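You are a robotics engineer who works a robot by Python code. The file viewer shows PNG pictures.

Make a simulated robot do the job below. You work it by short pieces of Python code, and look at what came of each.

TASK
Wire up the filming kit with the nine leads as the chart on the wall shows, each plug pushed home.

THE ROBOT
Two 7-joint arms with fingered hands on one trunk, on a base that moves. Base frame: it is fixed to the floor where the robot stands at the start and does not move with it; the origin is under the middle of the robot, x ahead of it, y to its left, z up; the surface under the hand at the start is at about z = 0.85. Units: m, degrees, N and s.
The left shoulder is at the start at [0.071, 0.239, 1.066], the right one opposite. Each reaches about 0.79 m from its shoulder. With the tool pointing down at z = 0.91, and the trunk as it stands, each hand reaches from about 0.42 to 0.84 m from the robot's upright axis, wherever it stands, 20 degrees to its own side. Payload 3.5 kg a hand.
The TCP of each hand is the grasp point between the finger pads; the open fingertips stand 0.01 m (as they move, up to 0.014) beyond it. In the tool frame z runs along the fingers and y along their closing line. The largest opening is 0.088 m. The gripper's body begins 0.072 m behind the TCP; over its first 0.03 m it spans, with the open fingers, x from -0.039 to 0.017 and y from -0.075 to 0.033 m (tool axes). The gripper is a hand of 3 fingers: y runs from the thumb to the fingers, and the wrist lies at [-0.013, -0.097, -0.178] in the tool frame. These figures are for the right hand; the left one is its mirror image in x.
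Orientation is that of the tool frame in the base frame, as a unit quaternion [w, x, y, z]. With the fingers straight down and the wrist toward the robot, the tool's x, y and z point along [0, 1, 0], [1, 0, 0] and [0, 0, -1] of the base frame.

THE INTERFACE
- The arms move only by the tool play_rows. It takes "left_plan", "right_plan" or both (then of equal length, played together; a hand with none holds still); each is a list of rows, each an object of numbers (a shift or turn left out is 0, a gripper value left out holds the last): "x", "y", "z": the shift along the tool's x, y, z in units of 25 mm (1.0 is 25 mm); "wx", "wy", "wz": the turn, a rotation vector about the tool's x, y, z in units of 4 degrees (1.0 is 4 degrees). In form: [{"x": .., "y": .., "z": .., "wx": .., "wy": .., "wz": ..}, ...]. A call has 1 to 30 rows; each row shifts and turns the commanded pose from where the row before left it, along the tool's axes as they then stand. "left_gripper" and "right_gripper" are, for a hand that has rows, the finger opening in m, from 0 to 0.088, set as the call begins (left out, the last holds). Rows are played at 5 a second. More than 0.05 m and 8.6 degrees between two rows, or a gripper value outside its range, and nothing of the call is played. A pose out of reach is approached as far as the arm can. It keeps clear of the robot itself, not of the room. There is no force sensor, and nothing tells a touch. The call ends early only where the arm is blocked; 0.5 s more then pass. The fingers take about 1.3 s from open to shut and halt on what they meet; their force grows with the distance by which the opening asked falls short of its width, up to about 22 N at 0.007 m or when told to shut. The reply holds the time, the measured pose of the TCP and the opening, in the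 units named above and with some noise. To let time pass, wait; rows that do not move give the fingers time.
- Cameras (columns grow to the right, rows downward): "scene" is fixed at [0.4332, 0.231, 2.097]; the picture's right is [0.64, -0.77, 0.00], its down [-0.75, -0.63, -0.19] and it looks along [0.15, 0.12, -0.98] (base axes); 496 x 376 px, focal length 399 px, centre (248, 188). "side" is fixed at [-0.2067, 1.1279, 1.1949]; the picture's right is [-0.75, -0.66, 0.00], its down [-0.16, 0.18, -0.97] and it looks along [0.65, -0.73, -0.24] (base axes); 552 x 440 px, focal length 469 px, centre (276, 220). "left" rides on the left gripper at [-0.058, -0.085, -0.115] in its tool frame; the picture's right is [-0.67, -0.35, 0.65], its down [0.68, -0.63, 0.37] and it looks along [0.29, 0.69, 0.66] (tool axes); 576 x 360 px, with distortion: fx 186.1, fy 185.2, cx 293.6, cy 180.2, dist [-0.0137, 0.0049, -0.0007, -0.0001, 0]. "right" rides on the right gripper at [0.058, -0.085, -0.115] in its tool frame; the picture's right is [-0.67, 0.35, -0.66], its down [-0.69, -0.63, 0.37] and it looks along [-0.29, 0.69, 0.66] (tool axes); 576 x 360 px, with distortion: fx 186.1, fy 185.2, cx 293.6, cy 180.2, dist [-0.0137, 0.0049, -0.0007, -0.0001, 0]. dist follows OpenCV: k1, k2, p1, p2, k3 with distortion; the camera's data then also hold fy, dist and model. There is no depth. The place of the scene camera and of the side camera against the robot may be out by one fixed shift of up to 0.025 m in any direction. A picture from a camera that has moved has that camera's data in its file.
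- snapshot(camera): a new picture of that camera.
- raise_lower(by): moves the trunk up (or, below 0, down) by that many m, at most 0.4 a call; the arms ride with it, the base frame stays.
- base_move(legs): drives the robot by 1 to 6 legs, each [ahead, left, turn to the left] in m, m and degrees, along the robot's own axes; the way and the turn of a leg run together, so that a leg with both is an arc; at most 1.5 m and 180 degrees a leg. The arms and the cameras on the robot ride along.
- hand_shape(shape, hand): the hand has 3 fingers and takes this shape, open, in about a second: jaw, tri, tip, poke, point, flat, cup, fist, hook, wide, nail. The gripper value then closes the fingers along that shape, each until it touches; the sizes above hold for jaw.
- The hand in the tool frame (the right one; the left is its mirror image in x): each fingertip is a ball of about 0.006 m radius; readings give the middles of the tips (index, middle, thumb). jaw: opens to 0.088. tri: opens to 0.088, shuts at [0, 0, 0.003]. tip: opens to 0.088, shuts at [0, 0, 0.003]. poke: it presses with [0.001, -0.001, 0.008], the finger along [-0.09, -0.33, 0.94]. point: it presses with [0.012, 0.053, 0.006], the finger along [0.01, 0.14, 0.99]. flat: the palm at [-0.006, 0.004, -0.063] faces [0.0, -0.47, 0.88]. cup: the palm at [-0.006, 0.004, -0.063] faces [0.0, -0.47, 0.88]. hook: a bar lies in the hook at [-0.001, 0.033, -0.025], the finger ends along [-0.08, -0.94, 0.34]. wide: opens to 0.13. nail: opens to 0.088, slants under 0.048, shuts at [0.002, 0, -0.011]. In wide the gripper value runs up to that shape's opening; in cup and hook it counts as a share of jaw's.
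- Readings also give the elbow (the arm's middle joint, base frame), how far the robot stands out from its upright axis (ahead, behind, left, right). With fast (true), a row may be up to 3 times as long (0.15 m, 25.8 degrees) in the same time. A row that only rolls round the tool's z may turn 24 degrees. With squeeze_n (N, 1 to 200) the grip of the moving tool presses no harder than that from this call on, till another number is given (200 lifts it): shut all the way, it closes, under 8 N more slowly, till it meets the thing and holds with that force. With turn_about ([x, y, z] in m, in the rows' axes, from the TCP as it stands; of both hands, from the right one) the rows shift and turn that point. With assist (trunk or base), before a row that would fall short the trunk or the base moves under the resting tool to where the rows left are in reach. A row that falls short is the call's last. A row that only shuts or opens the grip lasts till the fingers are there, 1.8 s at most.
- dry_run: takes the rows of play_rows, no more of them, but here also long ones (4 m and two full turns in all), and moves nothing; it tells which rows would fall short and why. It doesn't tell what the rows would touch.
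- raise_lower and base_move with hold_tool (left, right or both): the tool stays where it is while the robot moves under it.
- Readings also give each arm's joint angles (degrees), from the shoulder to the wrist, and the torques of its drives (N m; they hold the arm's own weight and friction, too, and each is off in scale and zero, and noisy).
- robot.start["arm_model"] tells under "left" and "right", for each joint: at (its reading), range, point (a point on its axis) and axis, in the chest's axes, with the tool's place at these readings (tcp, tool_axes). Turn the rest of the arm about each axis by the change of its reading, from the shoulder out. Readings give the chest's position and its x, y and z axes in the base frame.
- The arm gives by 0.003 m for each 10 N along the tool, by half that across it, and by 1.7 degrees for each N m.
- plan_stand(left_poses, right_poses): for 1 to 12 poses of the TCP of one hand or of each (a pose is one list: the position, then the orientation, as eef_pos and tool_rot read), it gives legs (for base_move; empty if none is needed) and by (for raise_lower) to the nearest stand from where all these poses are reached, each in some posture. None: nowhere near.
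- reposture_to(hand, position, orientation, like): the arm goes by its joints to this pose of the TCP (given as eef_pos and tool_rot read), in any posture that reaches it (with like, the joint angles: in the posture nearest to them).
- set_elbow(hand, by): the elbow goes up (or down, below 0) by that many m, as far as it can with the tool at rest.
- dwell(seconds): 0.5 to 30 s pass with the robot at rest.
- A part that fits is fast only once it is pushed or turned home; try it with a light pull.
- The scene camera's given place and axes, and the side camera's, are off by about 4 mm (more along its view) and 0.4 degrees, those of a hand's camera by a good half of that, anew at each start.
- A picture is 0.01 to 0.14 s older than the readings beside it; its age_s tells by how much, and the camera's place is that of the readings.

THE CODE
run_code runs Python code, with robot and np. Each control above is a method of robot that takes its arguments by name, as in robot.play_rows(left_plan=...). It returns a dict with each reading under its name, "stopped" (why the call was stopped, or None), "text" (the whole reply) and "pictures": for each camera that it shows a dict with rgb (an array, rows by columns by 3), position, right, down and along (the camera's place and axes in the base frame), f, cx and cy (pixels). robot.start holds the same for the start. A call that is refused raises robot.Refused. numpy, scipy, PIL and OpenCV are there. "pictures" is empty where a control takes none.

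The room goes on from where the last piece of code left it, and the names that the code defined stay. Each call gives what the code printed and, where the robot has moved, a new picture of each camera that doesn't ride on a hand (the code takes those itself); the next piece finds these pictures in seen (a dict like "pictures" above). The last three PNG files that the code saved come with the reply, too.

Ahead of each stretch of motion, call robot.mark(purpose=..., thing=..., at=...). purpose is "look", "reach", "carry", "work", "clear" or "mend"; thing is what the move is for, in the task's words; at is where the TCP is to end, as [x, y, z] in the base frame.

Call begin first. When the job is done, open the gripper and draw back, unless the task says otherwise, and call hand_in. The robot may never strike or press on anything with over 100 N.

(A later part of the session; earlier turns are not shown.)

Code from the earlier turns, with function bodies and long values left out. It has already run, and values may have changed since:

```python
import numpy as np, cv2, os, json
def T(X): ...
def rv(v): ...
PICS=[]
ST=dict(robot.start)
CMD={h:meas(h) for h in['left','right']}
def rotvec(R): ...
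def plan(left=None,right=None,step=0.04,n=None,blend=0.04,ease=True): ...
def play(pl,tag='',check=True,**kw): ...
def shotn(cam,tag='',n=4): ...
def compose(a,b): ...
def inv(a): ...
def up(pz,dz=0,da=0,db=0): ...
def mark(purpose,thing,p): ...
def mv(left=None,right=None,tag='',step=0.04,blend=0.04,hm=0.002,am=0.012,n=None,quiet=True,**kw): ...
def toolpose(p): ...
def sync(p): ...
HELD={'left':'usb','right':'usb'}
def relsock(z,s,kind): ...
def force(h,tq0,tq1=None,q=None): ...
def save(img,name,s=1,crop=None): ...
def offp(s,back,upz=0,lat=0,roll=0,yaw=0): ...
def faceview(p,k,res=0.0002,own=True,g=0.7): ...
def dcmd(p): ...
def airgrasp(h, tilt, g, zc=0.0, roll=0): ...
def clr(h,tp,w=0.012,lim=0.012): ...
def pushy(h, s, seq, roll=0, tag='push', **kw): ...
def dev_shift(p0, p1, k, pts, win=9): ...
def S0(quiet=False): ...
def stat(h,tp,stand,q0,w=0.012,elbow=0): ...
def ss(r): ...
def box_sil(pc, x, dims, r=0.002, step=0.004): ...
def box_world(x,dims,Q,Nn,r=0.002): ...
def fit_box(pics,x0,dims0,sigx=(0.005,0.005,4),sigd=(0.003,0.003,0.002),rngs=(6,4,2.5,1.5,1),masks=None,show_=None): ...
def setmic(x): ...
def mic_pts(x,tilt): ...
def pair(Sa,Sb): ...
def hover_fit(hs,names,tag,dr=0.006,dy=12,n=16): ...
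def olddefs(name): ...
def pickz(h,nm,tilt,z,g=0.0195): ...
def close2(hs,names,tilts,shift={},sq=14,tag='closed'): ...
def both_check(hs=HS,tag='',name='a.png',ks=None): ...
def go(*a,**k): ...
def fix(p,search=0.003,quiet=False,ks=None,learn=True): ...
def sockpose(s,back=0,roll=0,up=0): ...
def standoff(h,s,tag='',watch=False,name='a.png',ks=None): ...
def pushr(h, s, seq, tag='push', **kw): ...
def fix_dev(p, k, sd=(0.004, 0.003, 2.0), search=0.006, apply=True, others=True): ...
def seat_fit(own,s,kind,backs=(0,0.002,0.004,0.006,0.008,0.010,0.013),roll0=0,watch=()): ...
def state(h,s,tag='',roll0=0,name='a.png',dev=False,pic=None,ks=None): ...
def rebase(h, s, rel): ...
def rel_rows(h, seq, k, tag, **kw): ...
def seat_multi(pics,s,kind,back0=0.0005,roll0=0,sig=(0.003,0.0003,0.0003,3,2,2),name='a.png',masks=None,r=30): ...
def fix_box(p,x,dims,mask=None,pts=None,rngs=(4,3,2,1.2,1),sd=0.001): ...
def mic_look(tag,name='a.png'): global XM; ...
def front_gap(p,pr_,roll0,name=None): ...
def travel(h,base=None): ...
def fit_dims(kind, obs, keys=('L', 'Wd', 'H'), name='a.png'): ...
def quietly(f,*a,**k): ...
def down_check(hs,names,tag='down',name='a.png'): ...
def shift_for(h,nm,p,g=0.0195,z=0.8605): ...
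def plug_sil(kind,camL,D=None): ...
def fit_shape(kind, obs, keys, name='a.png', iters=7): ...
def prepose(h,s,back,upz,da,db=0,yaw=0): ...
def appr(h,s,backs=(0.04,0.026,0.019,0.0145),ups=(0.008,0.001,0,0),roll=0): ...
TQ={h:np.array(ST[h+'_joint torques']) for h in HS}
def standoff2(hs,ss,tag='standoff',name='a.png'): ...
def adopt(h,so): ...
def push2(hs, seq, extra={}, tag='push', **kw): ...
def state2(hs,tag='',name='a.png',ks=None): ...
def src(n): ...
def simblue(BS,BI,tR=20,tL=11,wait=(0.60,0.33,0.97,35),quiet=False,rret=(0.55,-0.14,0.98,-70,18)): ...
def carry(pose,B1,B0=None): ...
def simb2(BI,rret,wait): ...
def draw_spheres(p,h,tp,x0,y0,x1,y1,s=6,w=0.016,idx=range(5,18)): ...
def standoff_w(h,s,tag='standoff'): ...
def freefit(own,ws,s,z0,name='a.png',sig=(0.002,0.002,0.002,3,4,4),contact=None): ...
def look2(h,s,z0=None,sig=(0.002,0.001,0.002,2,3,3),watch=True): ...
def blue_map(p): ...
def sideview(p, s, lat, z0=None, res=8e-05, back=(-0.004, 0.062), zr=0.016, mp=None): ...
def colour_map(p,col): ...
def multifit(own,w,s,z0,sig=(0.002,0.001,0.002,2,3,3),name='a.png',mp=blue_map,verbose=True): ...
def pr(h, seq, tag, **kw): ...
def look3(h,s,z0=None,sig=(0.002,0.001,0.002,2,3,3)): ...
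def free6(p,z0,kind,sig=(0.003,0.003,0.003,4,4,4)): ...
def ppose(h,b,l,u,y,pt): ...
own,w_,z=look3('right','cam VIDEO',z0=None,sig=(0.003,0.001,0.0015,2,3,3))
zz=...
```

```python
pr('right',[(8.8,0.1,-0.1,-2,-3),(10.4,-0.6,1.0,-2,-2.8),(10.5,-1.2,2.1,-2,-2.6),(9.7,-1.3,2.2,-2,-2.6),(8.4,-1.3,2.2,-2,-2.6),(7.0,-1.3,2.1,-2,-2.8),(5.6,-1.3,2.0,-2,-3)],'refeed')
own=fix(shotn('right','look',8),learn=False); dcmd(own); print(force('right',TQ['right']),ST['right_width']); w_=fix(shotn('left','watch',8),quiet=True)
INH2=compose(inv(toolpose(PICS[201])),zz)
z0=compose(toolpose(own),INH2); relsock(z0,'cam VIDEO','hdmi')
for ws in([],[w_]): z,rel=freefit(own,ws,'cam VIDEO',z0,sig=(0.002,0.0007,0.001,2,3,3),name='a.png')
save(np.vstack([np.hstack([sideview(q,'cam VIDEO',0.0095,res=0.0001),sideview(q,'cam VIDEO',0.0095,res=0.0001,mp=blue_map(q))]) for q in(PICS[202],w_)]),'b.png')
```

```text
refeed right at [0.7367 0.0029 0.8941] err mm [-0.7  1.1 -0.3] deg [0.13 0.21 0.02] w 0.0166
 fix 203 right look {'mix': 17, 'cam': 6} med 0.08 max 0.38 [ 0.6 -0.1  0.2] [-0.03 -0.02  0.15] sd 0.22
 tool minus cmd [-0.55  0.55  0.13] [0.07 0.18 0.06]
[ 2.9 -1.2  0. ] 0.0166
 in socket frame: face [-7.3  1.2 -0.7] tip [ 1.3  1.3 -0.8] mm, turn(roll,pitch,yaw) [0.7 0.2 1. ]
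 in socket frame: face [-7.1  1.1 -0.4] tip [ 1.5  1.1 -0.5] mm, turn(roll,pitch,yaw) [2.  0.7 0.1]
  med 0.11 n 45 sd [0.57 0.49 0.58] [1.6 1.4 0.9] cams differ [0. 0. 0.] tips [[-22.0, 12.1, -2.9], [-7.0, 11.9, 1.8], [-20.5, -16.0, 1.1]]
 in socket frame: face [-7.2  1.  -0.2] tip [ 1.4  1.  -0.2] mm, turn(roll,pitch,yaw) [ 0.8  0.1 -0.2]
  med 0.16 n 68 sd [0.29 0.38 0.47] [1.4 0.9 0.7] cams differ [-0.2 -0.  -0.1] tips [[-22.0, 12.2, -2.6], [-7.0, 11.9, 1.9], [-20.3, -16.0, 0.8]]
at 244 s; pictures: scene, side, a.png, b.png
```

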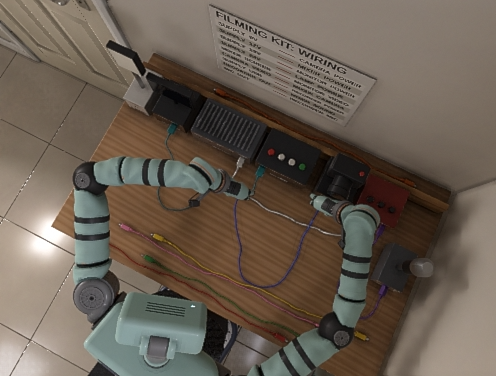

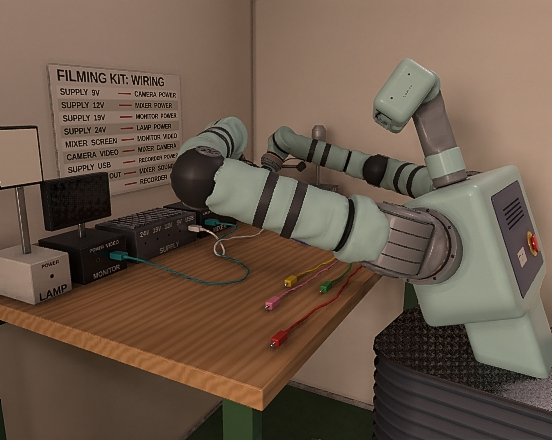

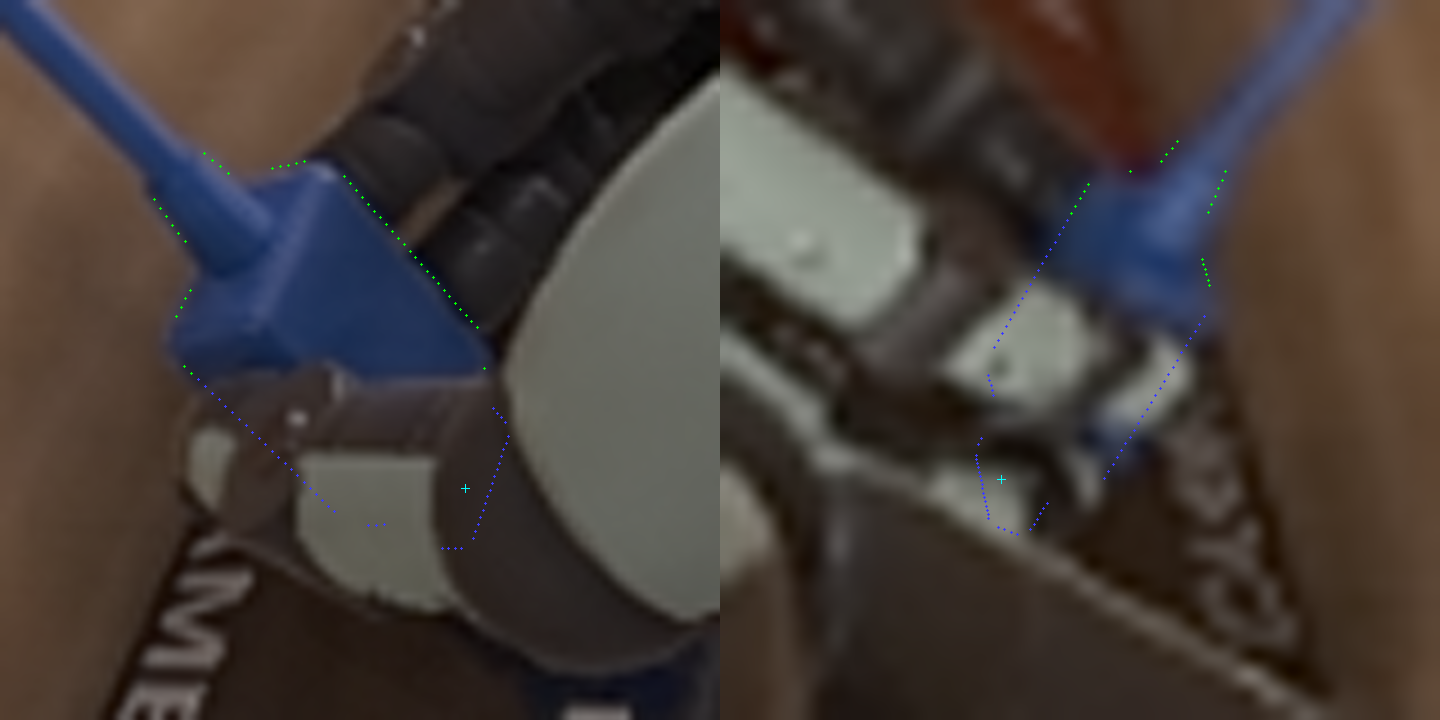

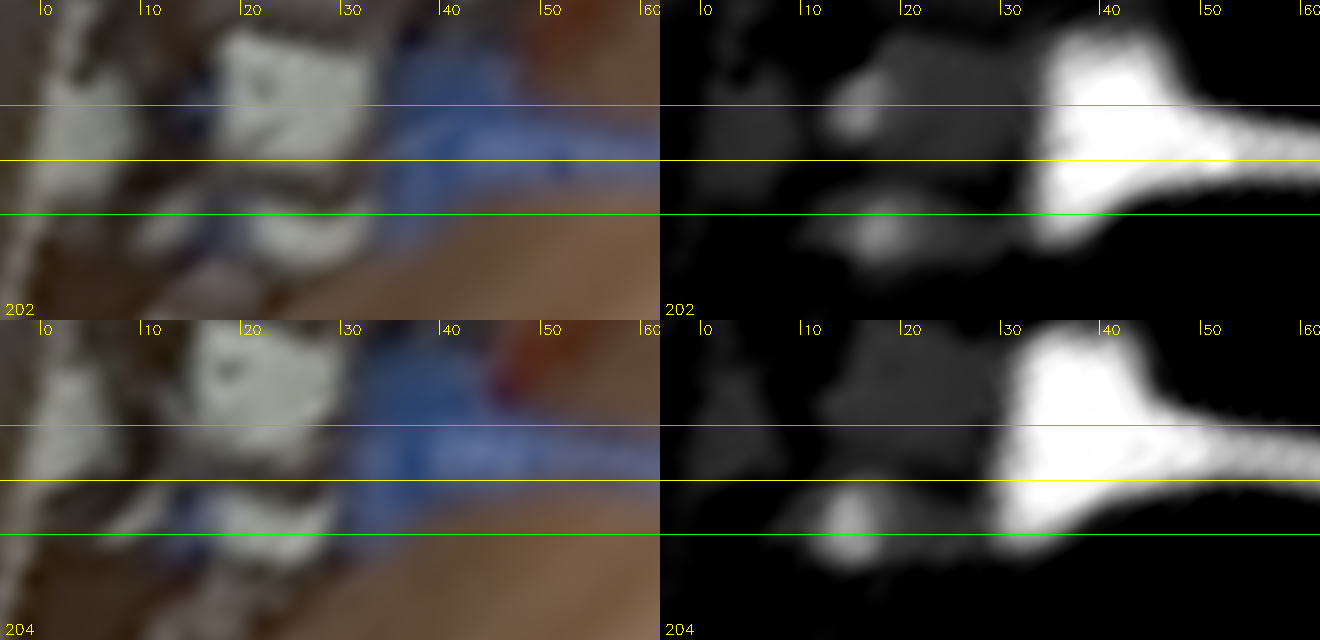

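```python
pr('right',[(4.4,-1.7,2.0,-2,-3.3),(3.2,-1.9,1.9,-2,-3.7),(2.0,-2.0,1.7,-2,-4.2),(0.8,-2.1,1.5,-2,-4.6)],'push',squeeze_n=16,right_gripper=0.0)
def look4(h,s,z0,watch=True,sig=(0.003,0.0007,0.001,2,3,3)):
    oh='left' if h=='right' else 'right'
    own=fix(shotn(h,'look',8),learn=False); dcmd(own); print('  force',force(h,TQ[h]),'w',ST[h+'_width']); ws=[fix(shotn(oh,'watch',8),quiet=True)] if watch else []
    z,rel=freefit(own,[],s,z0,sig=sig,name='a.png')
    if ws: z,rel=freefit(own,ws,s,z,sig=sig,name='a.png')
    return own,ws,z
own,ws,z=look4('right','cam VIDEO',sockpose('cam VIDEO',0.005))
save(np.vstack([np.hstack([sideview(q,'cam VIDEO',0.0095,res=0.0001),sideview(q,'cam VIDEO',0.0095,res=0.0001,mp=blue_map(q))]) for q in(PICS[204],ws[0])]),'b.png'); print(clr('right',toolpose(own),0.016,0.008))
```

```text
push right at [0.7389 0.0021 0.8941] err mm [-3.3  1.1  0.8] deg [ 0.05  0.09 -0.31] w 0.0162
 fix 205 right look {'mix': 17, 'cam': 5} med 0.11 max 0.55 [0.2 0.3 0.5] [0.04 0.01 0.1 ] sd 0.23
 tool minus cmd [-1.72  0.73  0.65] [ 0.02  0.13 -0.25]
  force [ 8.3 -3.3 -0.3] w 0.0162
 in socket frame: face [-5.3 -0.   0.7] tip [ 3.2 -0.   0.9] mm, turn(roll,pitch,yaw) [ 1.8 -1.9  0.2]
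  med 0.10 n 46 sd [0.57 0.51 0.58] [1.6 1.5 1. ] cams differ [0. 0. 0.] tips [[-20.0, 13.1, -2.1], [-6.5, 12.7, 0.8], [-19.4, -14.8, -0.2]]
 in socket frame: face [-5.8 -0.5  1.3] tip [ 2.8 -0.6  1.7] mm, turn(roll,pitch,yaw) [ 1.  -2.5 -0.1]
  med 0.15 n 75 sd [0.27 0.35 0.43] [1.4 0.9 0.7] cams differ [-0.2 -0.1 -0. ] tips [[-19.7, 13.5, -2.5], [-6.1, 13.2, 0.3], [-18.9, -14.4, -0.9]]
[('mid', 'cam', 6.1), ('mid2', 'cam', 4.7), ('mid3', 'cam', 4.3), ('flange', 'lens', 4.9)]
at 245 s; pictures: scene, side, a.png, b.png
```

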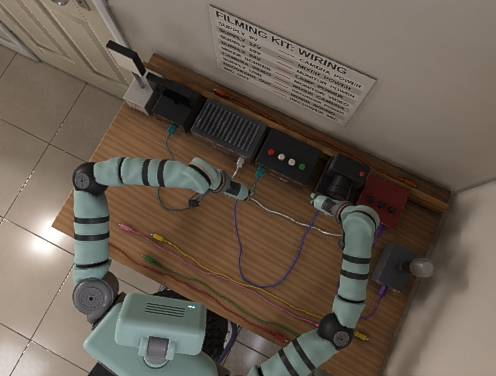

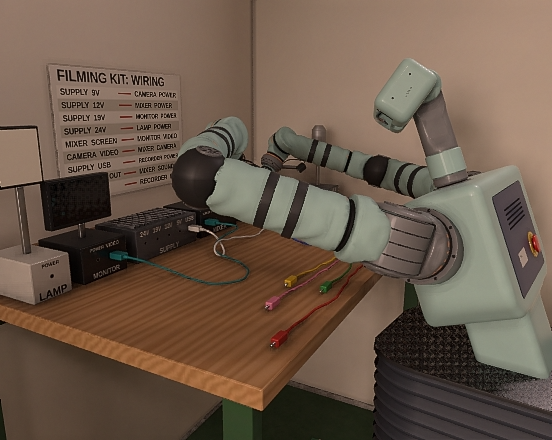

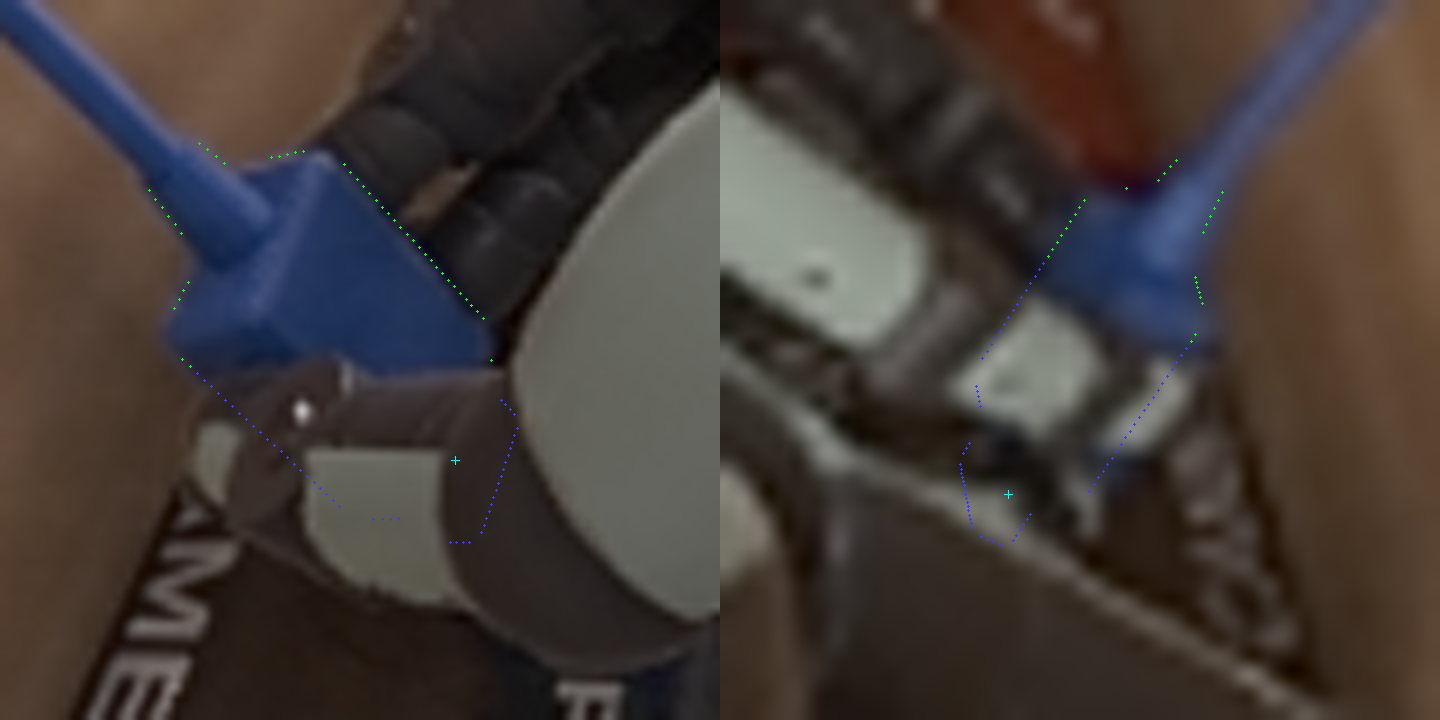

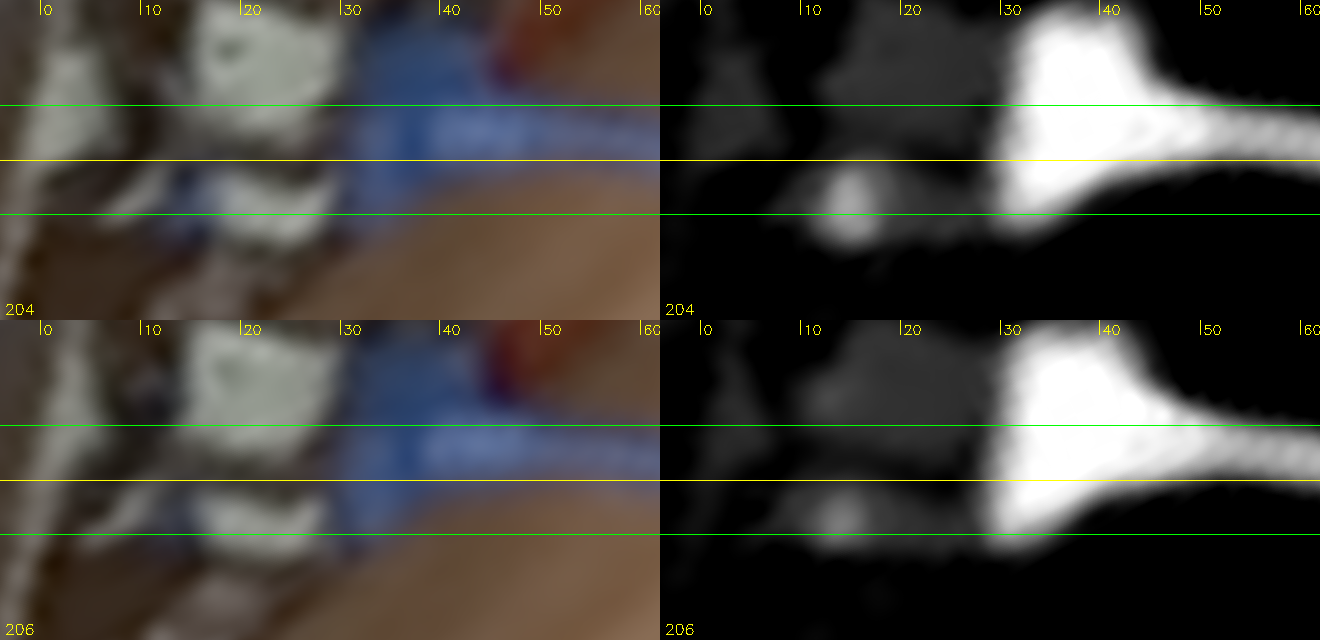

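```python
pr('right',[(-1,-1.5,0.9,-2,-5.3),(-2.8,-1.4,0.4,-2,-6.0),(-4.6,-1.4,0,-2,-6.7),(-6.2,-1.4,-0.3,-2,-7.3)],'push',squeeze_n=17,right_gripper=0.0)
own,ws,z=look4('right','cam VIDEO',sockpose('cam VIDEO',0.002),sig=(0.003,0.0004,0.0004,2,3,3))
print(clr('right',toolpose(own),0.016,0.008))
save(np.vstack([np.hstack([sideview(q,'cam VIDEO',0.0095,res=0.0001),sideview(q,'cam VIDEO',0.0095,res=0.0001,mp=blue_map(q))]) for q in(PICS[206],ws[0])]),'b.png')
```

```text
push right at [0.7444 0.0022 0.8921] err mm [-4.8  0.5  1.5] deg [-0.05  0.24 -0.16] w 0.0165
 fix 207 right look {'mix': 17, 'cam': 5} med 0.07 max 0.48 [-0.2  0.1 -0.4] [0.08 0.04 0.06] sd 0.22
 tool minus cmd [-3.55  0.86  1.34] [0.08 0.37 0.04]
  force [11.2 -1.8 -1.1] w 0.0165
 in socket frame: face [-4.4  0.1  0.3] tip [4.2 0.3 0.6] mm, turn(roll,pitch,yaw) [ 2.8 -2.1  1.2]
  med 0.14 n 49 sd [0.47 0.29 0.31] [1.5 1.5 1. ] cams differ [0. 0. 0.] tips [[-16.6, 12.3, -4.7], [-2.7, 13.3, 0.8], [-17.5, -14.3, -1.3]]
 in socket frame: face [-3.9  0.1  0.5] tip [ 4.6 -0.   1.4] mm, turn(roll,pitch,yaw) [ 3.2 -5.5 -0.9]
  med 0.18 n 79 sd [0.24 0.25 0.29] [1.4 0.8 0.6] cams differ [-0.3 -0.  -0.2] tips [[-17.8, 11.6, -4.0], [-3.6, 13.2, 0.7], [-17.5, -14.9, -0.4]]
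[('mid', 'cam', 0.9), ('mid2', 'cam', 0.1), ('mid3', 'cam', 0.4), ('flange', 'lens', 3.7)]
at 246 s; pictures: scene, side, a.png, b.png
```

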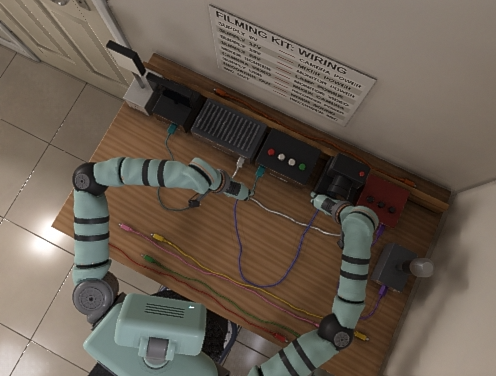

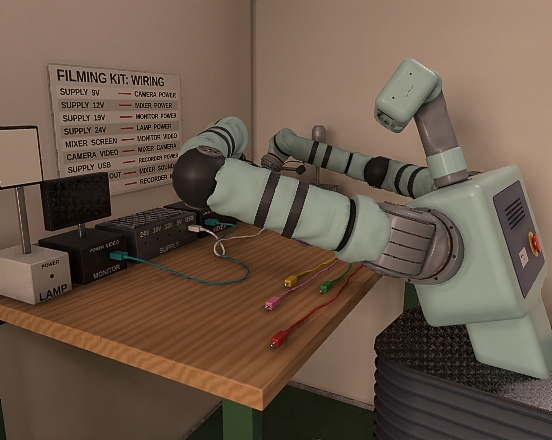

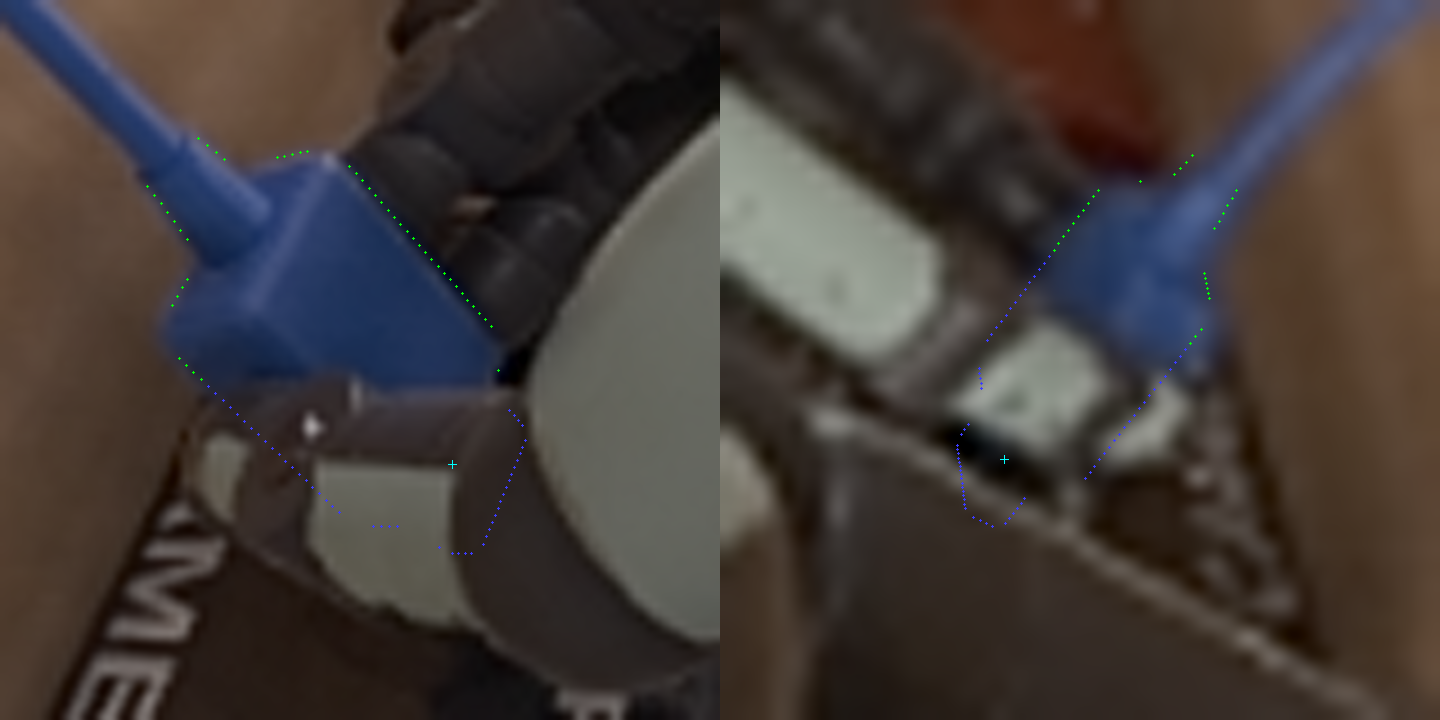

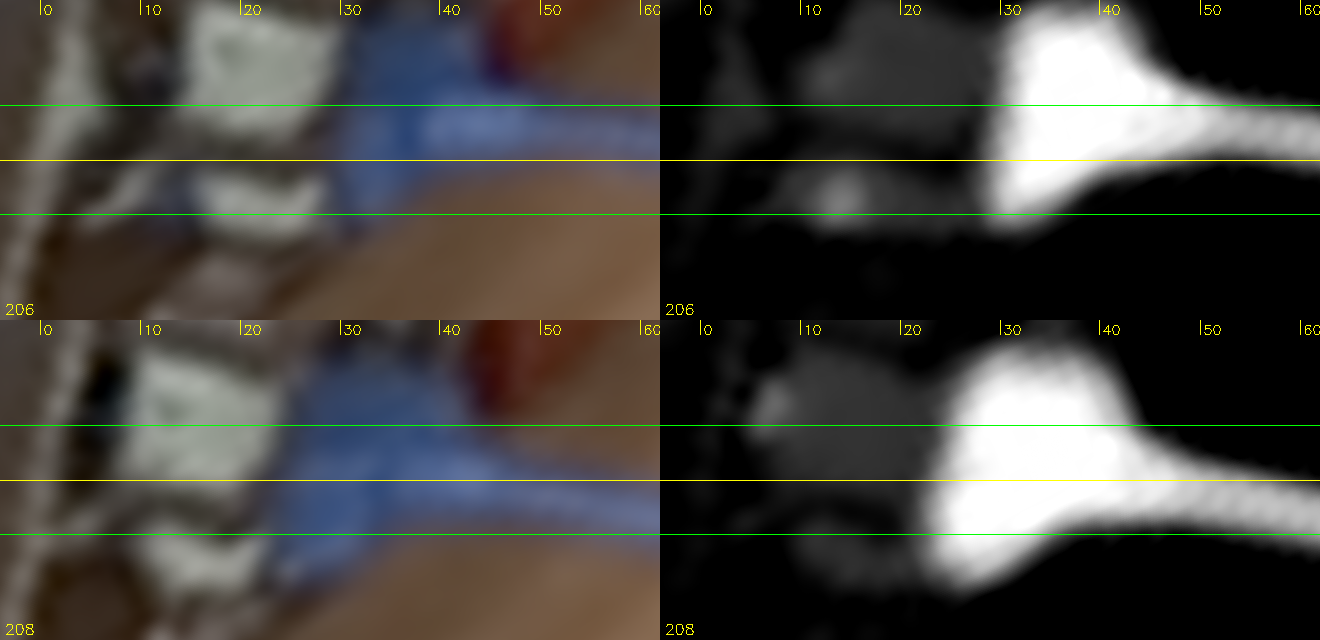

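```python
pr('right',[(-3.5,-1.3,0.6,-2,-7.3),(-1.0,-1.0,1.6,-2,-7.3)],'ease')
print(force('right',TQ['right']))
own=fix(shotn('right','eased',6),learn=False,quiet=True); dcmd(own); z,rel=freefit(own,[],'cam VIDEO',z,sig=(0.002,0.0004,0.0004,2,3,3),name=None)
sync(own)
zt=offp('cam VIDEO',0.004,0,0,0,0); zt=(zt[0],zt[1]@rv([0,-2,0]))
g=compose(zt,airgrasp('right',16,0.021,0.0003)); print(np.round(T(g[0]-CMD['right'][0])*1000,1),np.round(T(rotvec(g[1]@CMD['right'][1].T)),1),clr('right',g,0.029,0.012))
HELD['right']=None
play({'right':[CMD['right']]+plan(None,[g],n=3)['right']},'reopen',squeeze_n=16,right_gripper=0.030)
own,ws,z=look4('right','cam VIDEO',sockpose('cam VIDEO',0.004),sig=(0.003,0.0004,0.0004,2,4,3))
save(np.vstack([np.hstack([sideview(q,'cam VIDEO',0.0095,res=0.0001),sideview(q,'cam VIDEO',0.0095,res=0.0001,mp=blue_map(q))]) for q in(ws[0],)]),'b.png')
```

```text
ease right at [0.7436 0.0027 0.8926] err mm [-0.4  0.6  0.1] deg [-0.17  0.26 -0.18] w 0.0164
[ 3.7 -1.4  0.4]
 tool minus cmd [-0.17 -0.05 -0.06] [-0.06  0.24 -0.04]
 in socket frame: face [-3.5 -0.   0.6] tip [ 5.1 -0.1  1.4] mm, turn(roll,pitch,yaw) [ 4.6 -5.3 -0.4]
  med 0.11 n 48 sd [0.4  0.27 0.32] [1.5 1.4 0.9] cams differ [0. 0. 0.] tips [[-19.8, 11.3, -3.8], [-4.7, 12.9, -0.2], [-18.3, -15.6, 0.0]]
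[-7.   0.7  1.7] [ 0.  -1.4  5.2] [('mid', 'cam', 10.9), ('mid2', 'cam', 11.2), ('flange', 'lens', 11.5)]
  reopen right at [0.7371 0.0027 0.8912] err mm [ 0.2 -0.1 -2.9] deg [-0.07 -0.4  -0.37] w 0.0297
 fix 210 right look {'mix': 9, 'cam': 6} med 0.08 max 0.48 [ 0.2 -0.5  0.6] [0.04 0.01 0.05] sd 0.23
 tool minus cmd [ 1.   -0.91 -1.87] [-0.19 -0.3  -0.31]
  force [-0.  -0.3  0.3] w 0.0297
 in socket frame: face [-3.9  0.1  0.3] tip [4.7 0.4 0.7] mm, turn(roll,pitch,yaw) [ 2.2 -2.7  1.7]
  med 0.17 n 55 sd [0.6  0.29 0.31] [1.4 1.6 1.2] cams differ [0. 0. 0.] tips [[-24.1, 20.8, -4.4], [-11.6, 19.8, -0.7], [-20.6, -21.9, -0.3]]
 in socket frame: face [-3.8  0.2  0.4] tip [4.7 0.4 1. ] mm, turn(roll,pitch,yaw) [ 2.7 -3.5  1.5]
  med 0.19 n 74 sd [0.29 0.27 0.31] [1.3 0.8 0.7] cams differ [-0.3 -0.  -0.3] tips [[-24.4, 20.6, -4.4], [-11.8, 19.7, -0.8], [-20.6, -22.0, 0.0]]
at 249 s; pictures: scene, side, a.png, b.png
```

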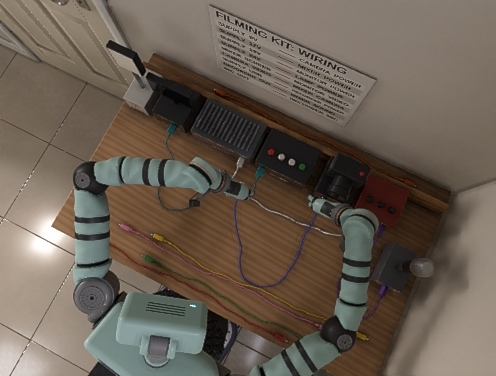

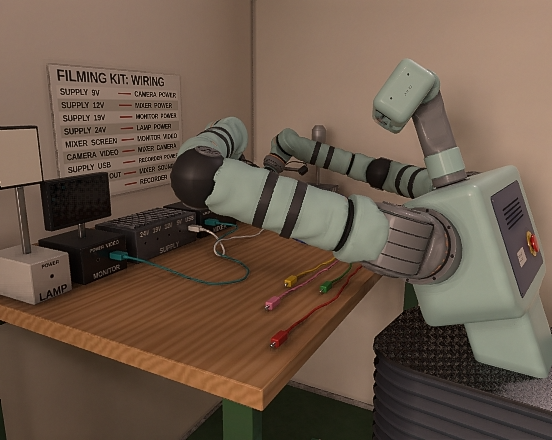

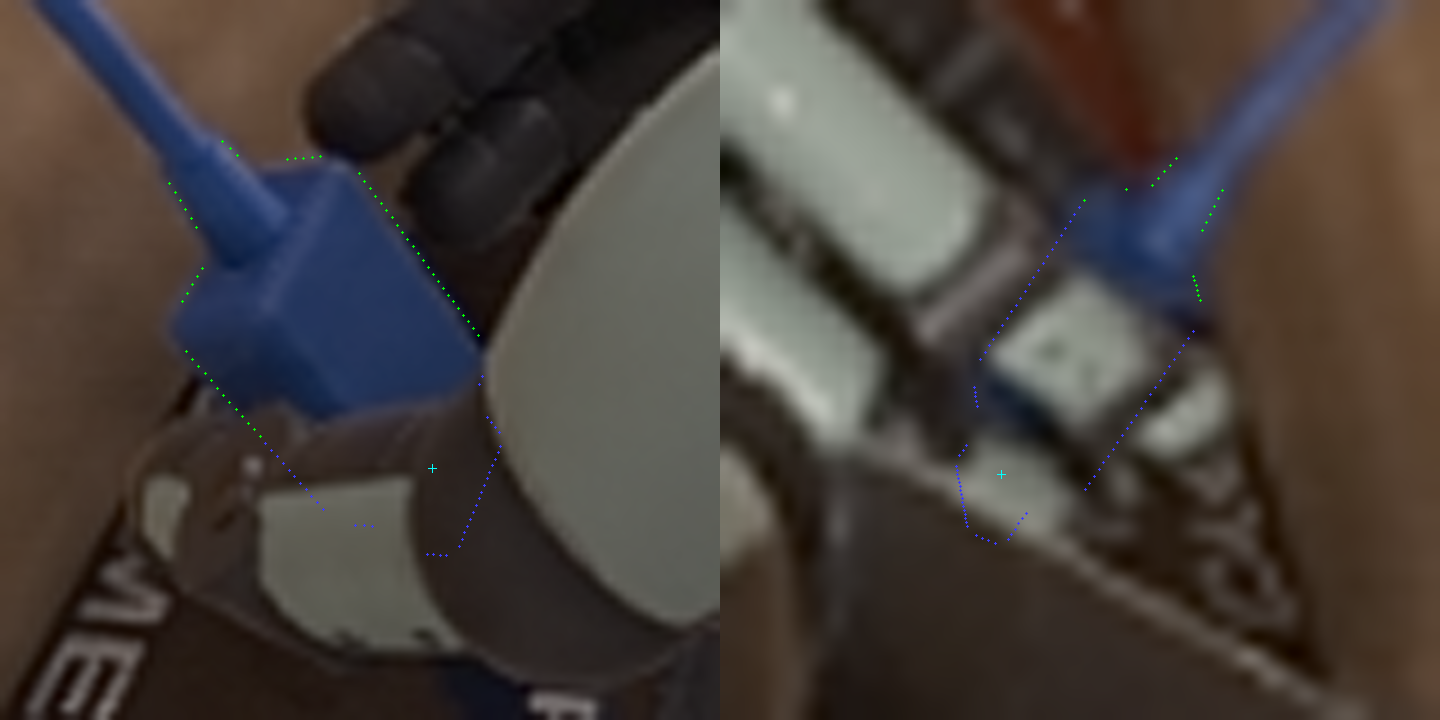

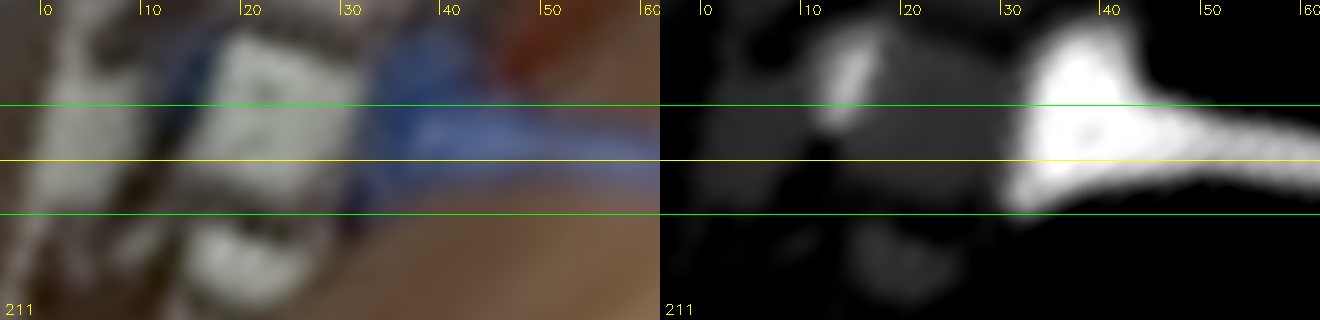

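```python
play({'right':[up(CMD['right'],0.0013,-0.0005,0.0005)]*4},'close',check=False,squeeze_n=17,right_gripper=0.0); HELD['right']='hdmi'
own,ws,z=look4('right','cam VIDEO',z,sig=(0.002,0.0004,0.0004,2,3,3))
```

```text
close right at [0.7361 0.0032 0.8944] err mm [-0.3 -0.1 -1. ] deg [-0.06 -0.29 -0.37] w 0.0163
 fix 212 right look {'mix': 8, 'cam': 7} med 0.10 max 0.31 [-0.   0.2  0.2] [ 0.05 -0.02  0.13] sd 0.23
 tool minus cmd [ 0.54 -0.34 -1.4 ] [-0.2  -0.32 -0.25]
  force [-0.7 -0.5  0.3] w 0.0163
 in socket frame: face [-3.9  0.1  0.4] tip [4.7 0.3 0.9] mm, turn(roll,pitch,yaw) [ 3.1 -2.9  1.6]
  med 0.09 n 44 sd [0.52 0.29 0.32] [1.5 1.6 1.1] cams differ [0. 0. 0.] tips [[-26.7, 12.9, -1.8], [-12.1, 14.6, 1.8], [-21.4, -15.4, 2.1]]
 in socket frame: face [-3.5  0.2  0.4] tip [5.1 0.2 1. ] mm, turn(roll,pitch,yaw) [ 3.3 -4.3  0.6]
  med 0.13 n 59 sd [0.29 0.27 0.32] [1.5 0.9 0.6] cams differ [-0.   0.1 -0.2] tips [[-27.3, 12.4, -1.1], [-12.7, 14.3, 2.1], [-21.5, -15.8, 2.7]]
at 250 s; pictures: scene, side, a.png
```

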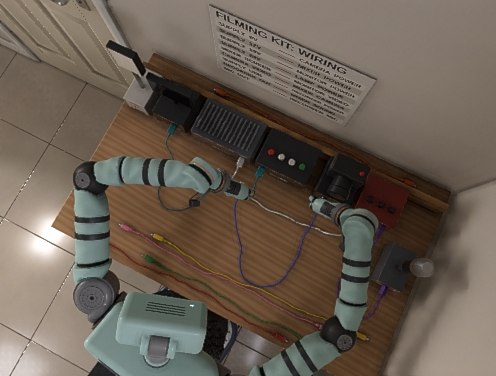

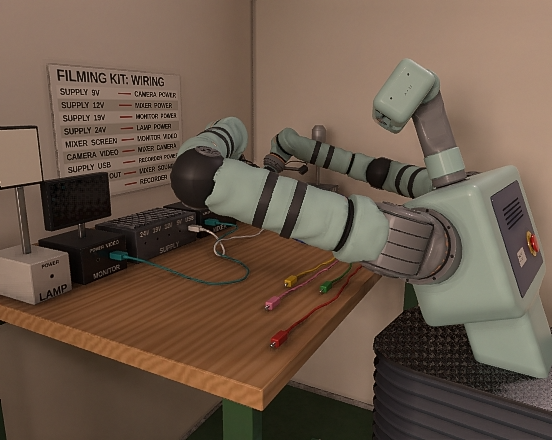

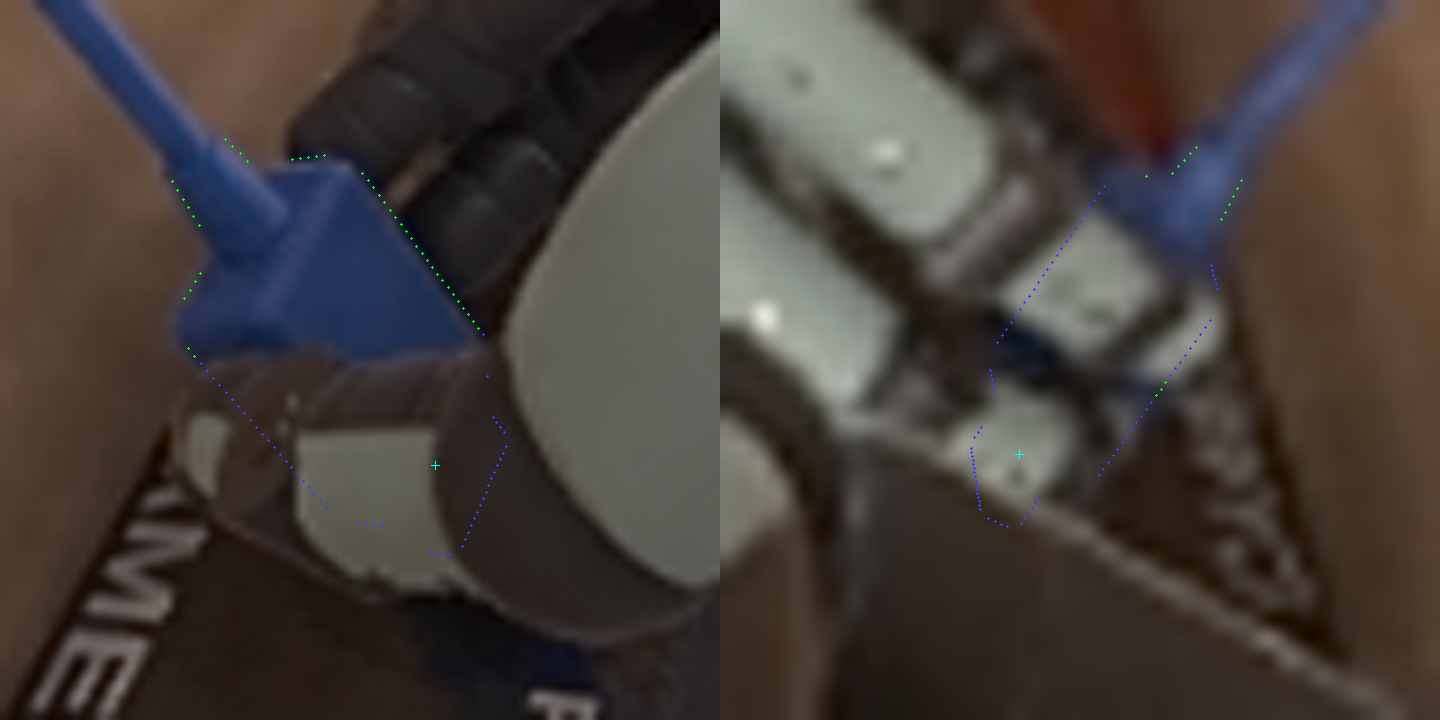

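```python
C0=CMD['right']
rel_rows('right',[(2.5,-0.2,-0.4),(5.5,-0.5,-0.8),(8.5,-0.8,-1.2),(11.2,-1.0,-1.5)],'cam','press')
own,ws,z=look4('right','cam VIDEO',sockpose('cam VIDEO',0.001),sig=(0.003,0.0004,0.0004,2,3,3)); print(clr('right',toolpose(own),0.016,0.008))
```

```text
press right at [0.7419 0.0026 0.8959] err mm [-5.7  0.3  2. ] deg [-0.21 -0.41 -0.26] w 0.0144
 fix 214 right look {'mix': 12, 'cam': 5} med 0.09 max 0.32 [ 0.2 -0.7  0.6] [ 0.04 -0.01  0.08] sd 0.23
 tool minus cmd [-4.02  0.28  1.21] [-0.15 -0.26 -0.07]
  force [ 9.8 -1.6 -1.1] w 0.0144
 in socket frame: face [-1.2  0.2  0.3] tip [7.4 0.4 0.4] mm, turn(roll,pitch,yaw) [ 2.8 -0.6  1.5]
  med 0.14 n 45 sd [0.53 0.31 0.31] [1.5 1.6 1.2] cams differ [0. 0. 0.] tips [[-22.1, 12.2, -2.9], [-8.3, 14.1, 2.6], [-19.7, -15.0, -0.1]]
 in socket frame: face [-1.1  0.2  0.4] tip [7.5 0.4 0.6] mm, turn(roll,pitch,yaw) [ 3.5 -1.4  1.2]
  med 0.19 n 64 sd [0.29 0.28 0.31] [1.4 0.8 0.7] cams differ [-0.3 -0.  -0.3] tips [[-22.3, 12.0, -2.8], [-8.4, 14.0, 2.5], [-19.7, -15.2, 0.3]]
[('mid', 'cam', 4.2), ('mid2', 'cam', 4.6), ('mid3', 'cam', 6.3), ('flange', 'lens', 5.9)]
at 251 s; pictures: scene, side, a.png
```

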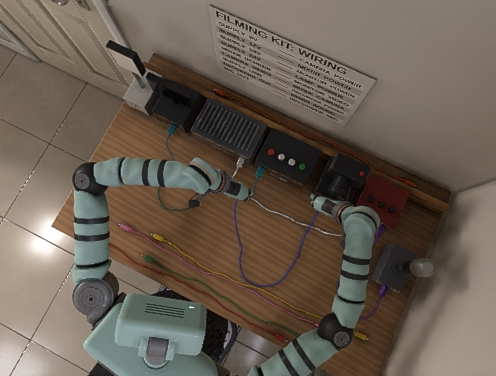

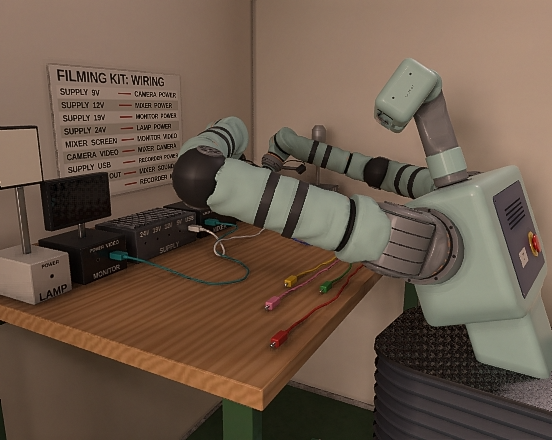

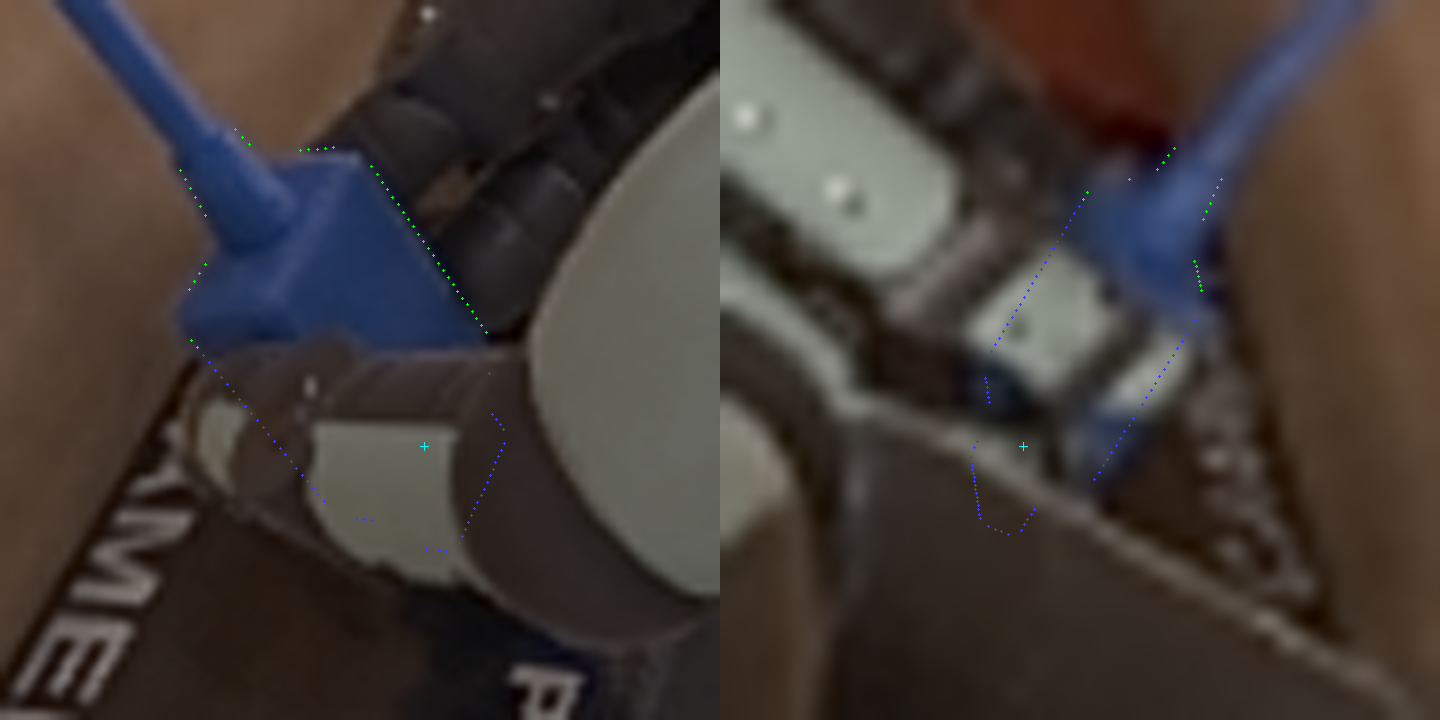

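```python
rel_rows('right',[(2.0,0,-0.3),(3.8,-0.1,-0.6)],'cam','press')
own,ws,z=look4('right','cam VIDEO',sockpose('cam VIDEO',0.000),sig=(0.003,0.0004,0.0004,2,3,3)); print(clr('right',toolpose(own),0.016,0.008))
```

```text
press right at [0.7461 0.003  0.8947] err mm [-5.3  0.8  1.4] deg [-0.09 -0.42 -0.25] w 0.0139
 fix 216 right look {'mix': 12, 'cam': 5} med 0.08 max 0.38 [0.8 0.5 1.9] [ 0.05 -0.02  0.1 ] sd 0.23
 tool minus cmd [-4.65  0.46  2.22] [-0.12 -0.23 -0.14]
  force [13.3 -0.9 -3. ] w 0.0139
 in socket frame: face [-0.6  0.2  0.4] tip [8.  0.3 0.3] mm, turn(roll,pitch,yaw) [3.1 0.4 1. ]
  med 0.16 n 49 sd [0.45 0.3  0.3 ] [1.4 1.3 1. ] cams differ [0. 0. 0.] tips [[-20.3, 12.4, -3.8], [-5.9, 14.0, 2.8], [-19.1, -15.7, 1.3]]
 in socket frame: face [-1.   0.1  0.5] tip [7.6 0.4 0.4] mm, turn(roll,pitch,yaw) [3.5 0.7 1.4]
  med 0.15 n 71 sd [0.27 0.27 0.3 ] [1.3 0.8 0.6] cams differ [-0.3 -0.  -0.2] tips [[-19.9, 12.6, -4.1], [-5.5, 14.1, 2.5], [-18.9, -15.6, 1.2]]
[('mid', 'cam', 1.0), ('mid2', 'cam', 1.4), ('mid3', 'cam', 3.1), ('flange', 'lens', 3.0)]
at 252 s; pictures: scene, side, a.png
```

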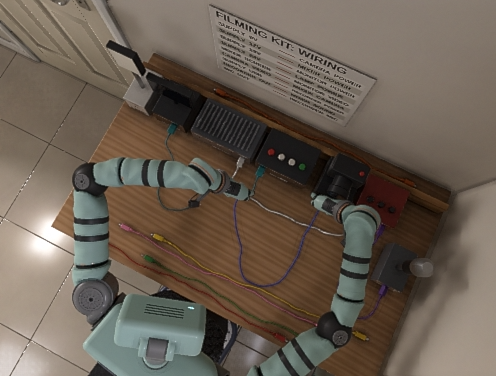

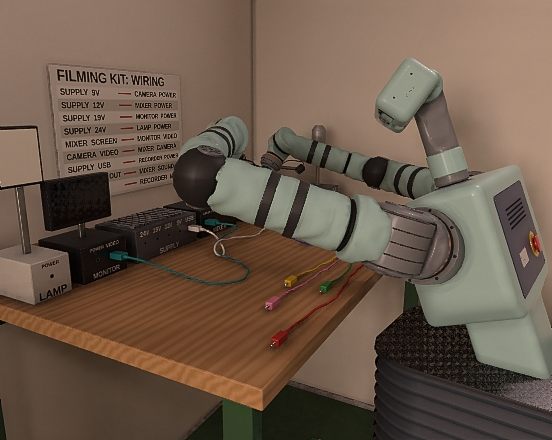

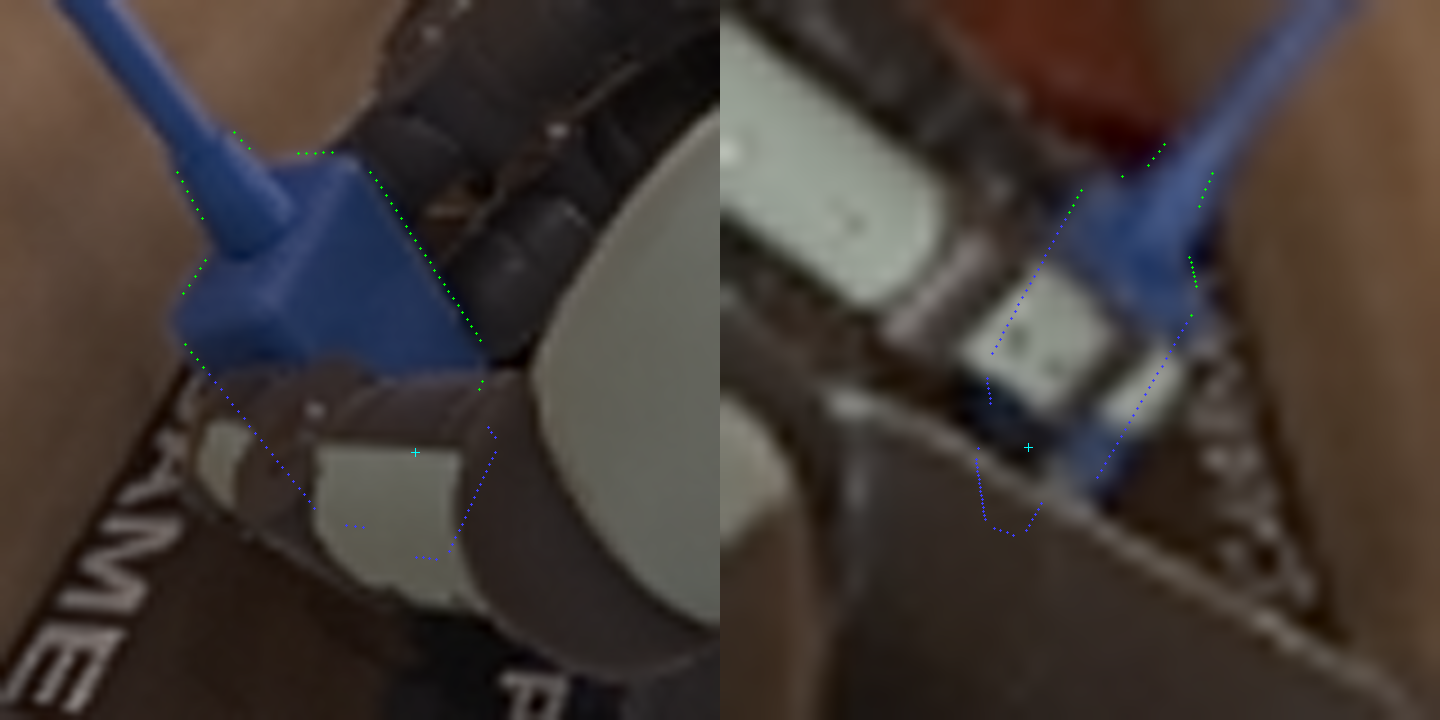

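```python
rel_rows('right',[(-3.5,0.3,0.6),(-6.8,0.7,1.4)],'cam','ease')
print(force('right',TQ['right']))
rel_rows('right',[(-1.5,0,0),(-3.2,0.2,0.2),(-4.5,0.3,0.3)],'cam','pull',squeeze_n=2,right_gripper=0.0)
own,ws,z=look4('right','cam VIDEO',sockpose('cam VIDEO',0.000),sig=(0.003,0.0004,0.0004,2,3,3))
```

```text
ease right at [0.7448 0.0028 0.8949] err mm [ 0.2 -0.1  0.2] deg [-0.21 -0.41 -0.26] w 0.0138
[ 2.4  0.  -1.8]
  pull right at [0.7395 0.0028 0.8944] err mm [-0.6 -0.3 -0.6] deg [-0.19 -0.41 -0.38] w 0.0138
 fix 218 right look {'mix': 11, 'cam': 6} med 0.09 max 0.58 [ 0.2 -1.  -0. ] [ 0.09 -0.04  0.1 ] sd 0.23
 tool minus cmd [ 1.41 -0.3  -0.24] [-0.22 -0.37 -0.3 ]
  force [-2.5 -0.8 -0.6] w 0.0138
 in socket frame: face [-2.   0.3  0.4] tip [6.6 0.7 0.4] mm, turn(roll,pitch,yaw) [2.4 0.1 2.8]
  med 0.08 n 46 sd [0.55 0.3  0.31] [1.4 1.5 1.1] cams differ [0. 0. 0.] tips [[-21.9, 13.3, -3.0], [-8.4, 15.2, 1.1], [-19.5, -15.6, 0.1]]
 in socket frame: face [-1.7  0.4  0.5] tip [6.8 0.7 0.7] mm, turn(roll,pitch,yaw) [ 2.6 -1.3  2.1]
  med 0.12 n 67 sd [0.28 0.27 0.31] [1.4 0.8 0.6] cams differ [-0.3  0.  -0.3] tips [[-22.5, 12.9, -2.6], [-8.8, 15.1, 1.2], [-19.6, -15.9, 0.6]]
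at 253 s; pictures: scene, side, a.png
```

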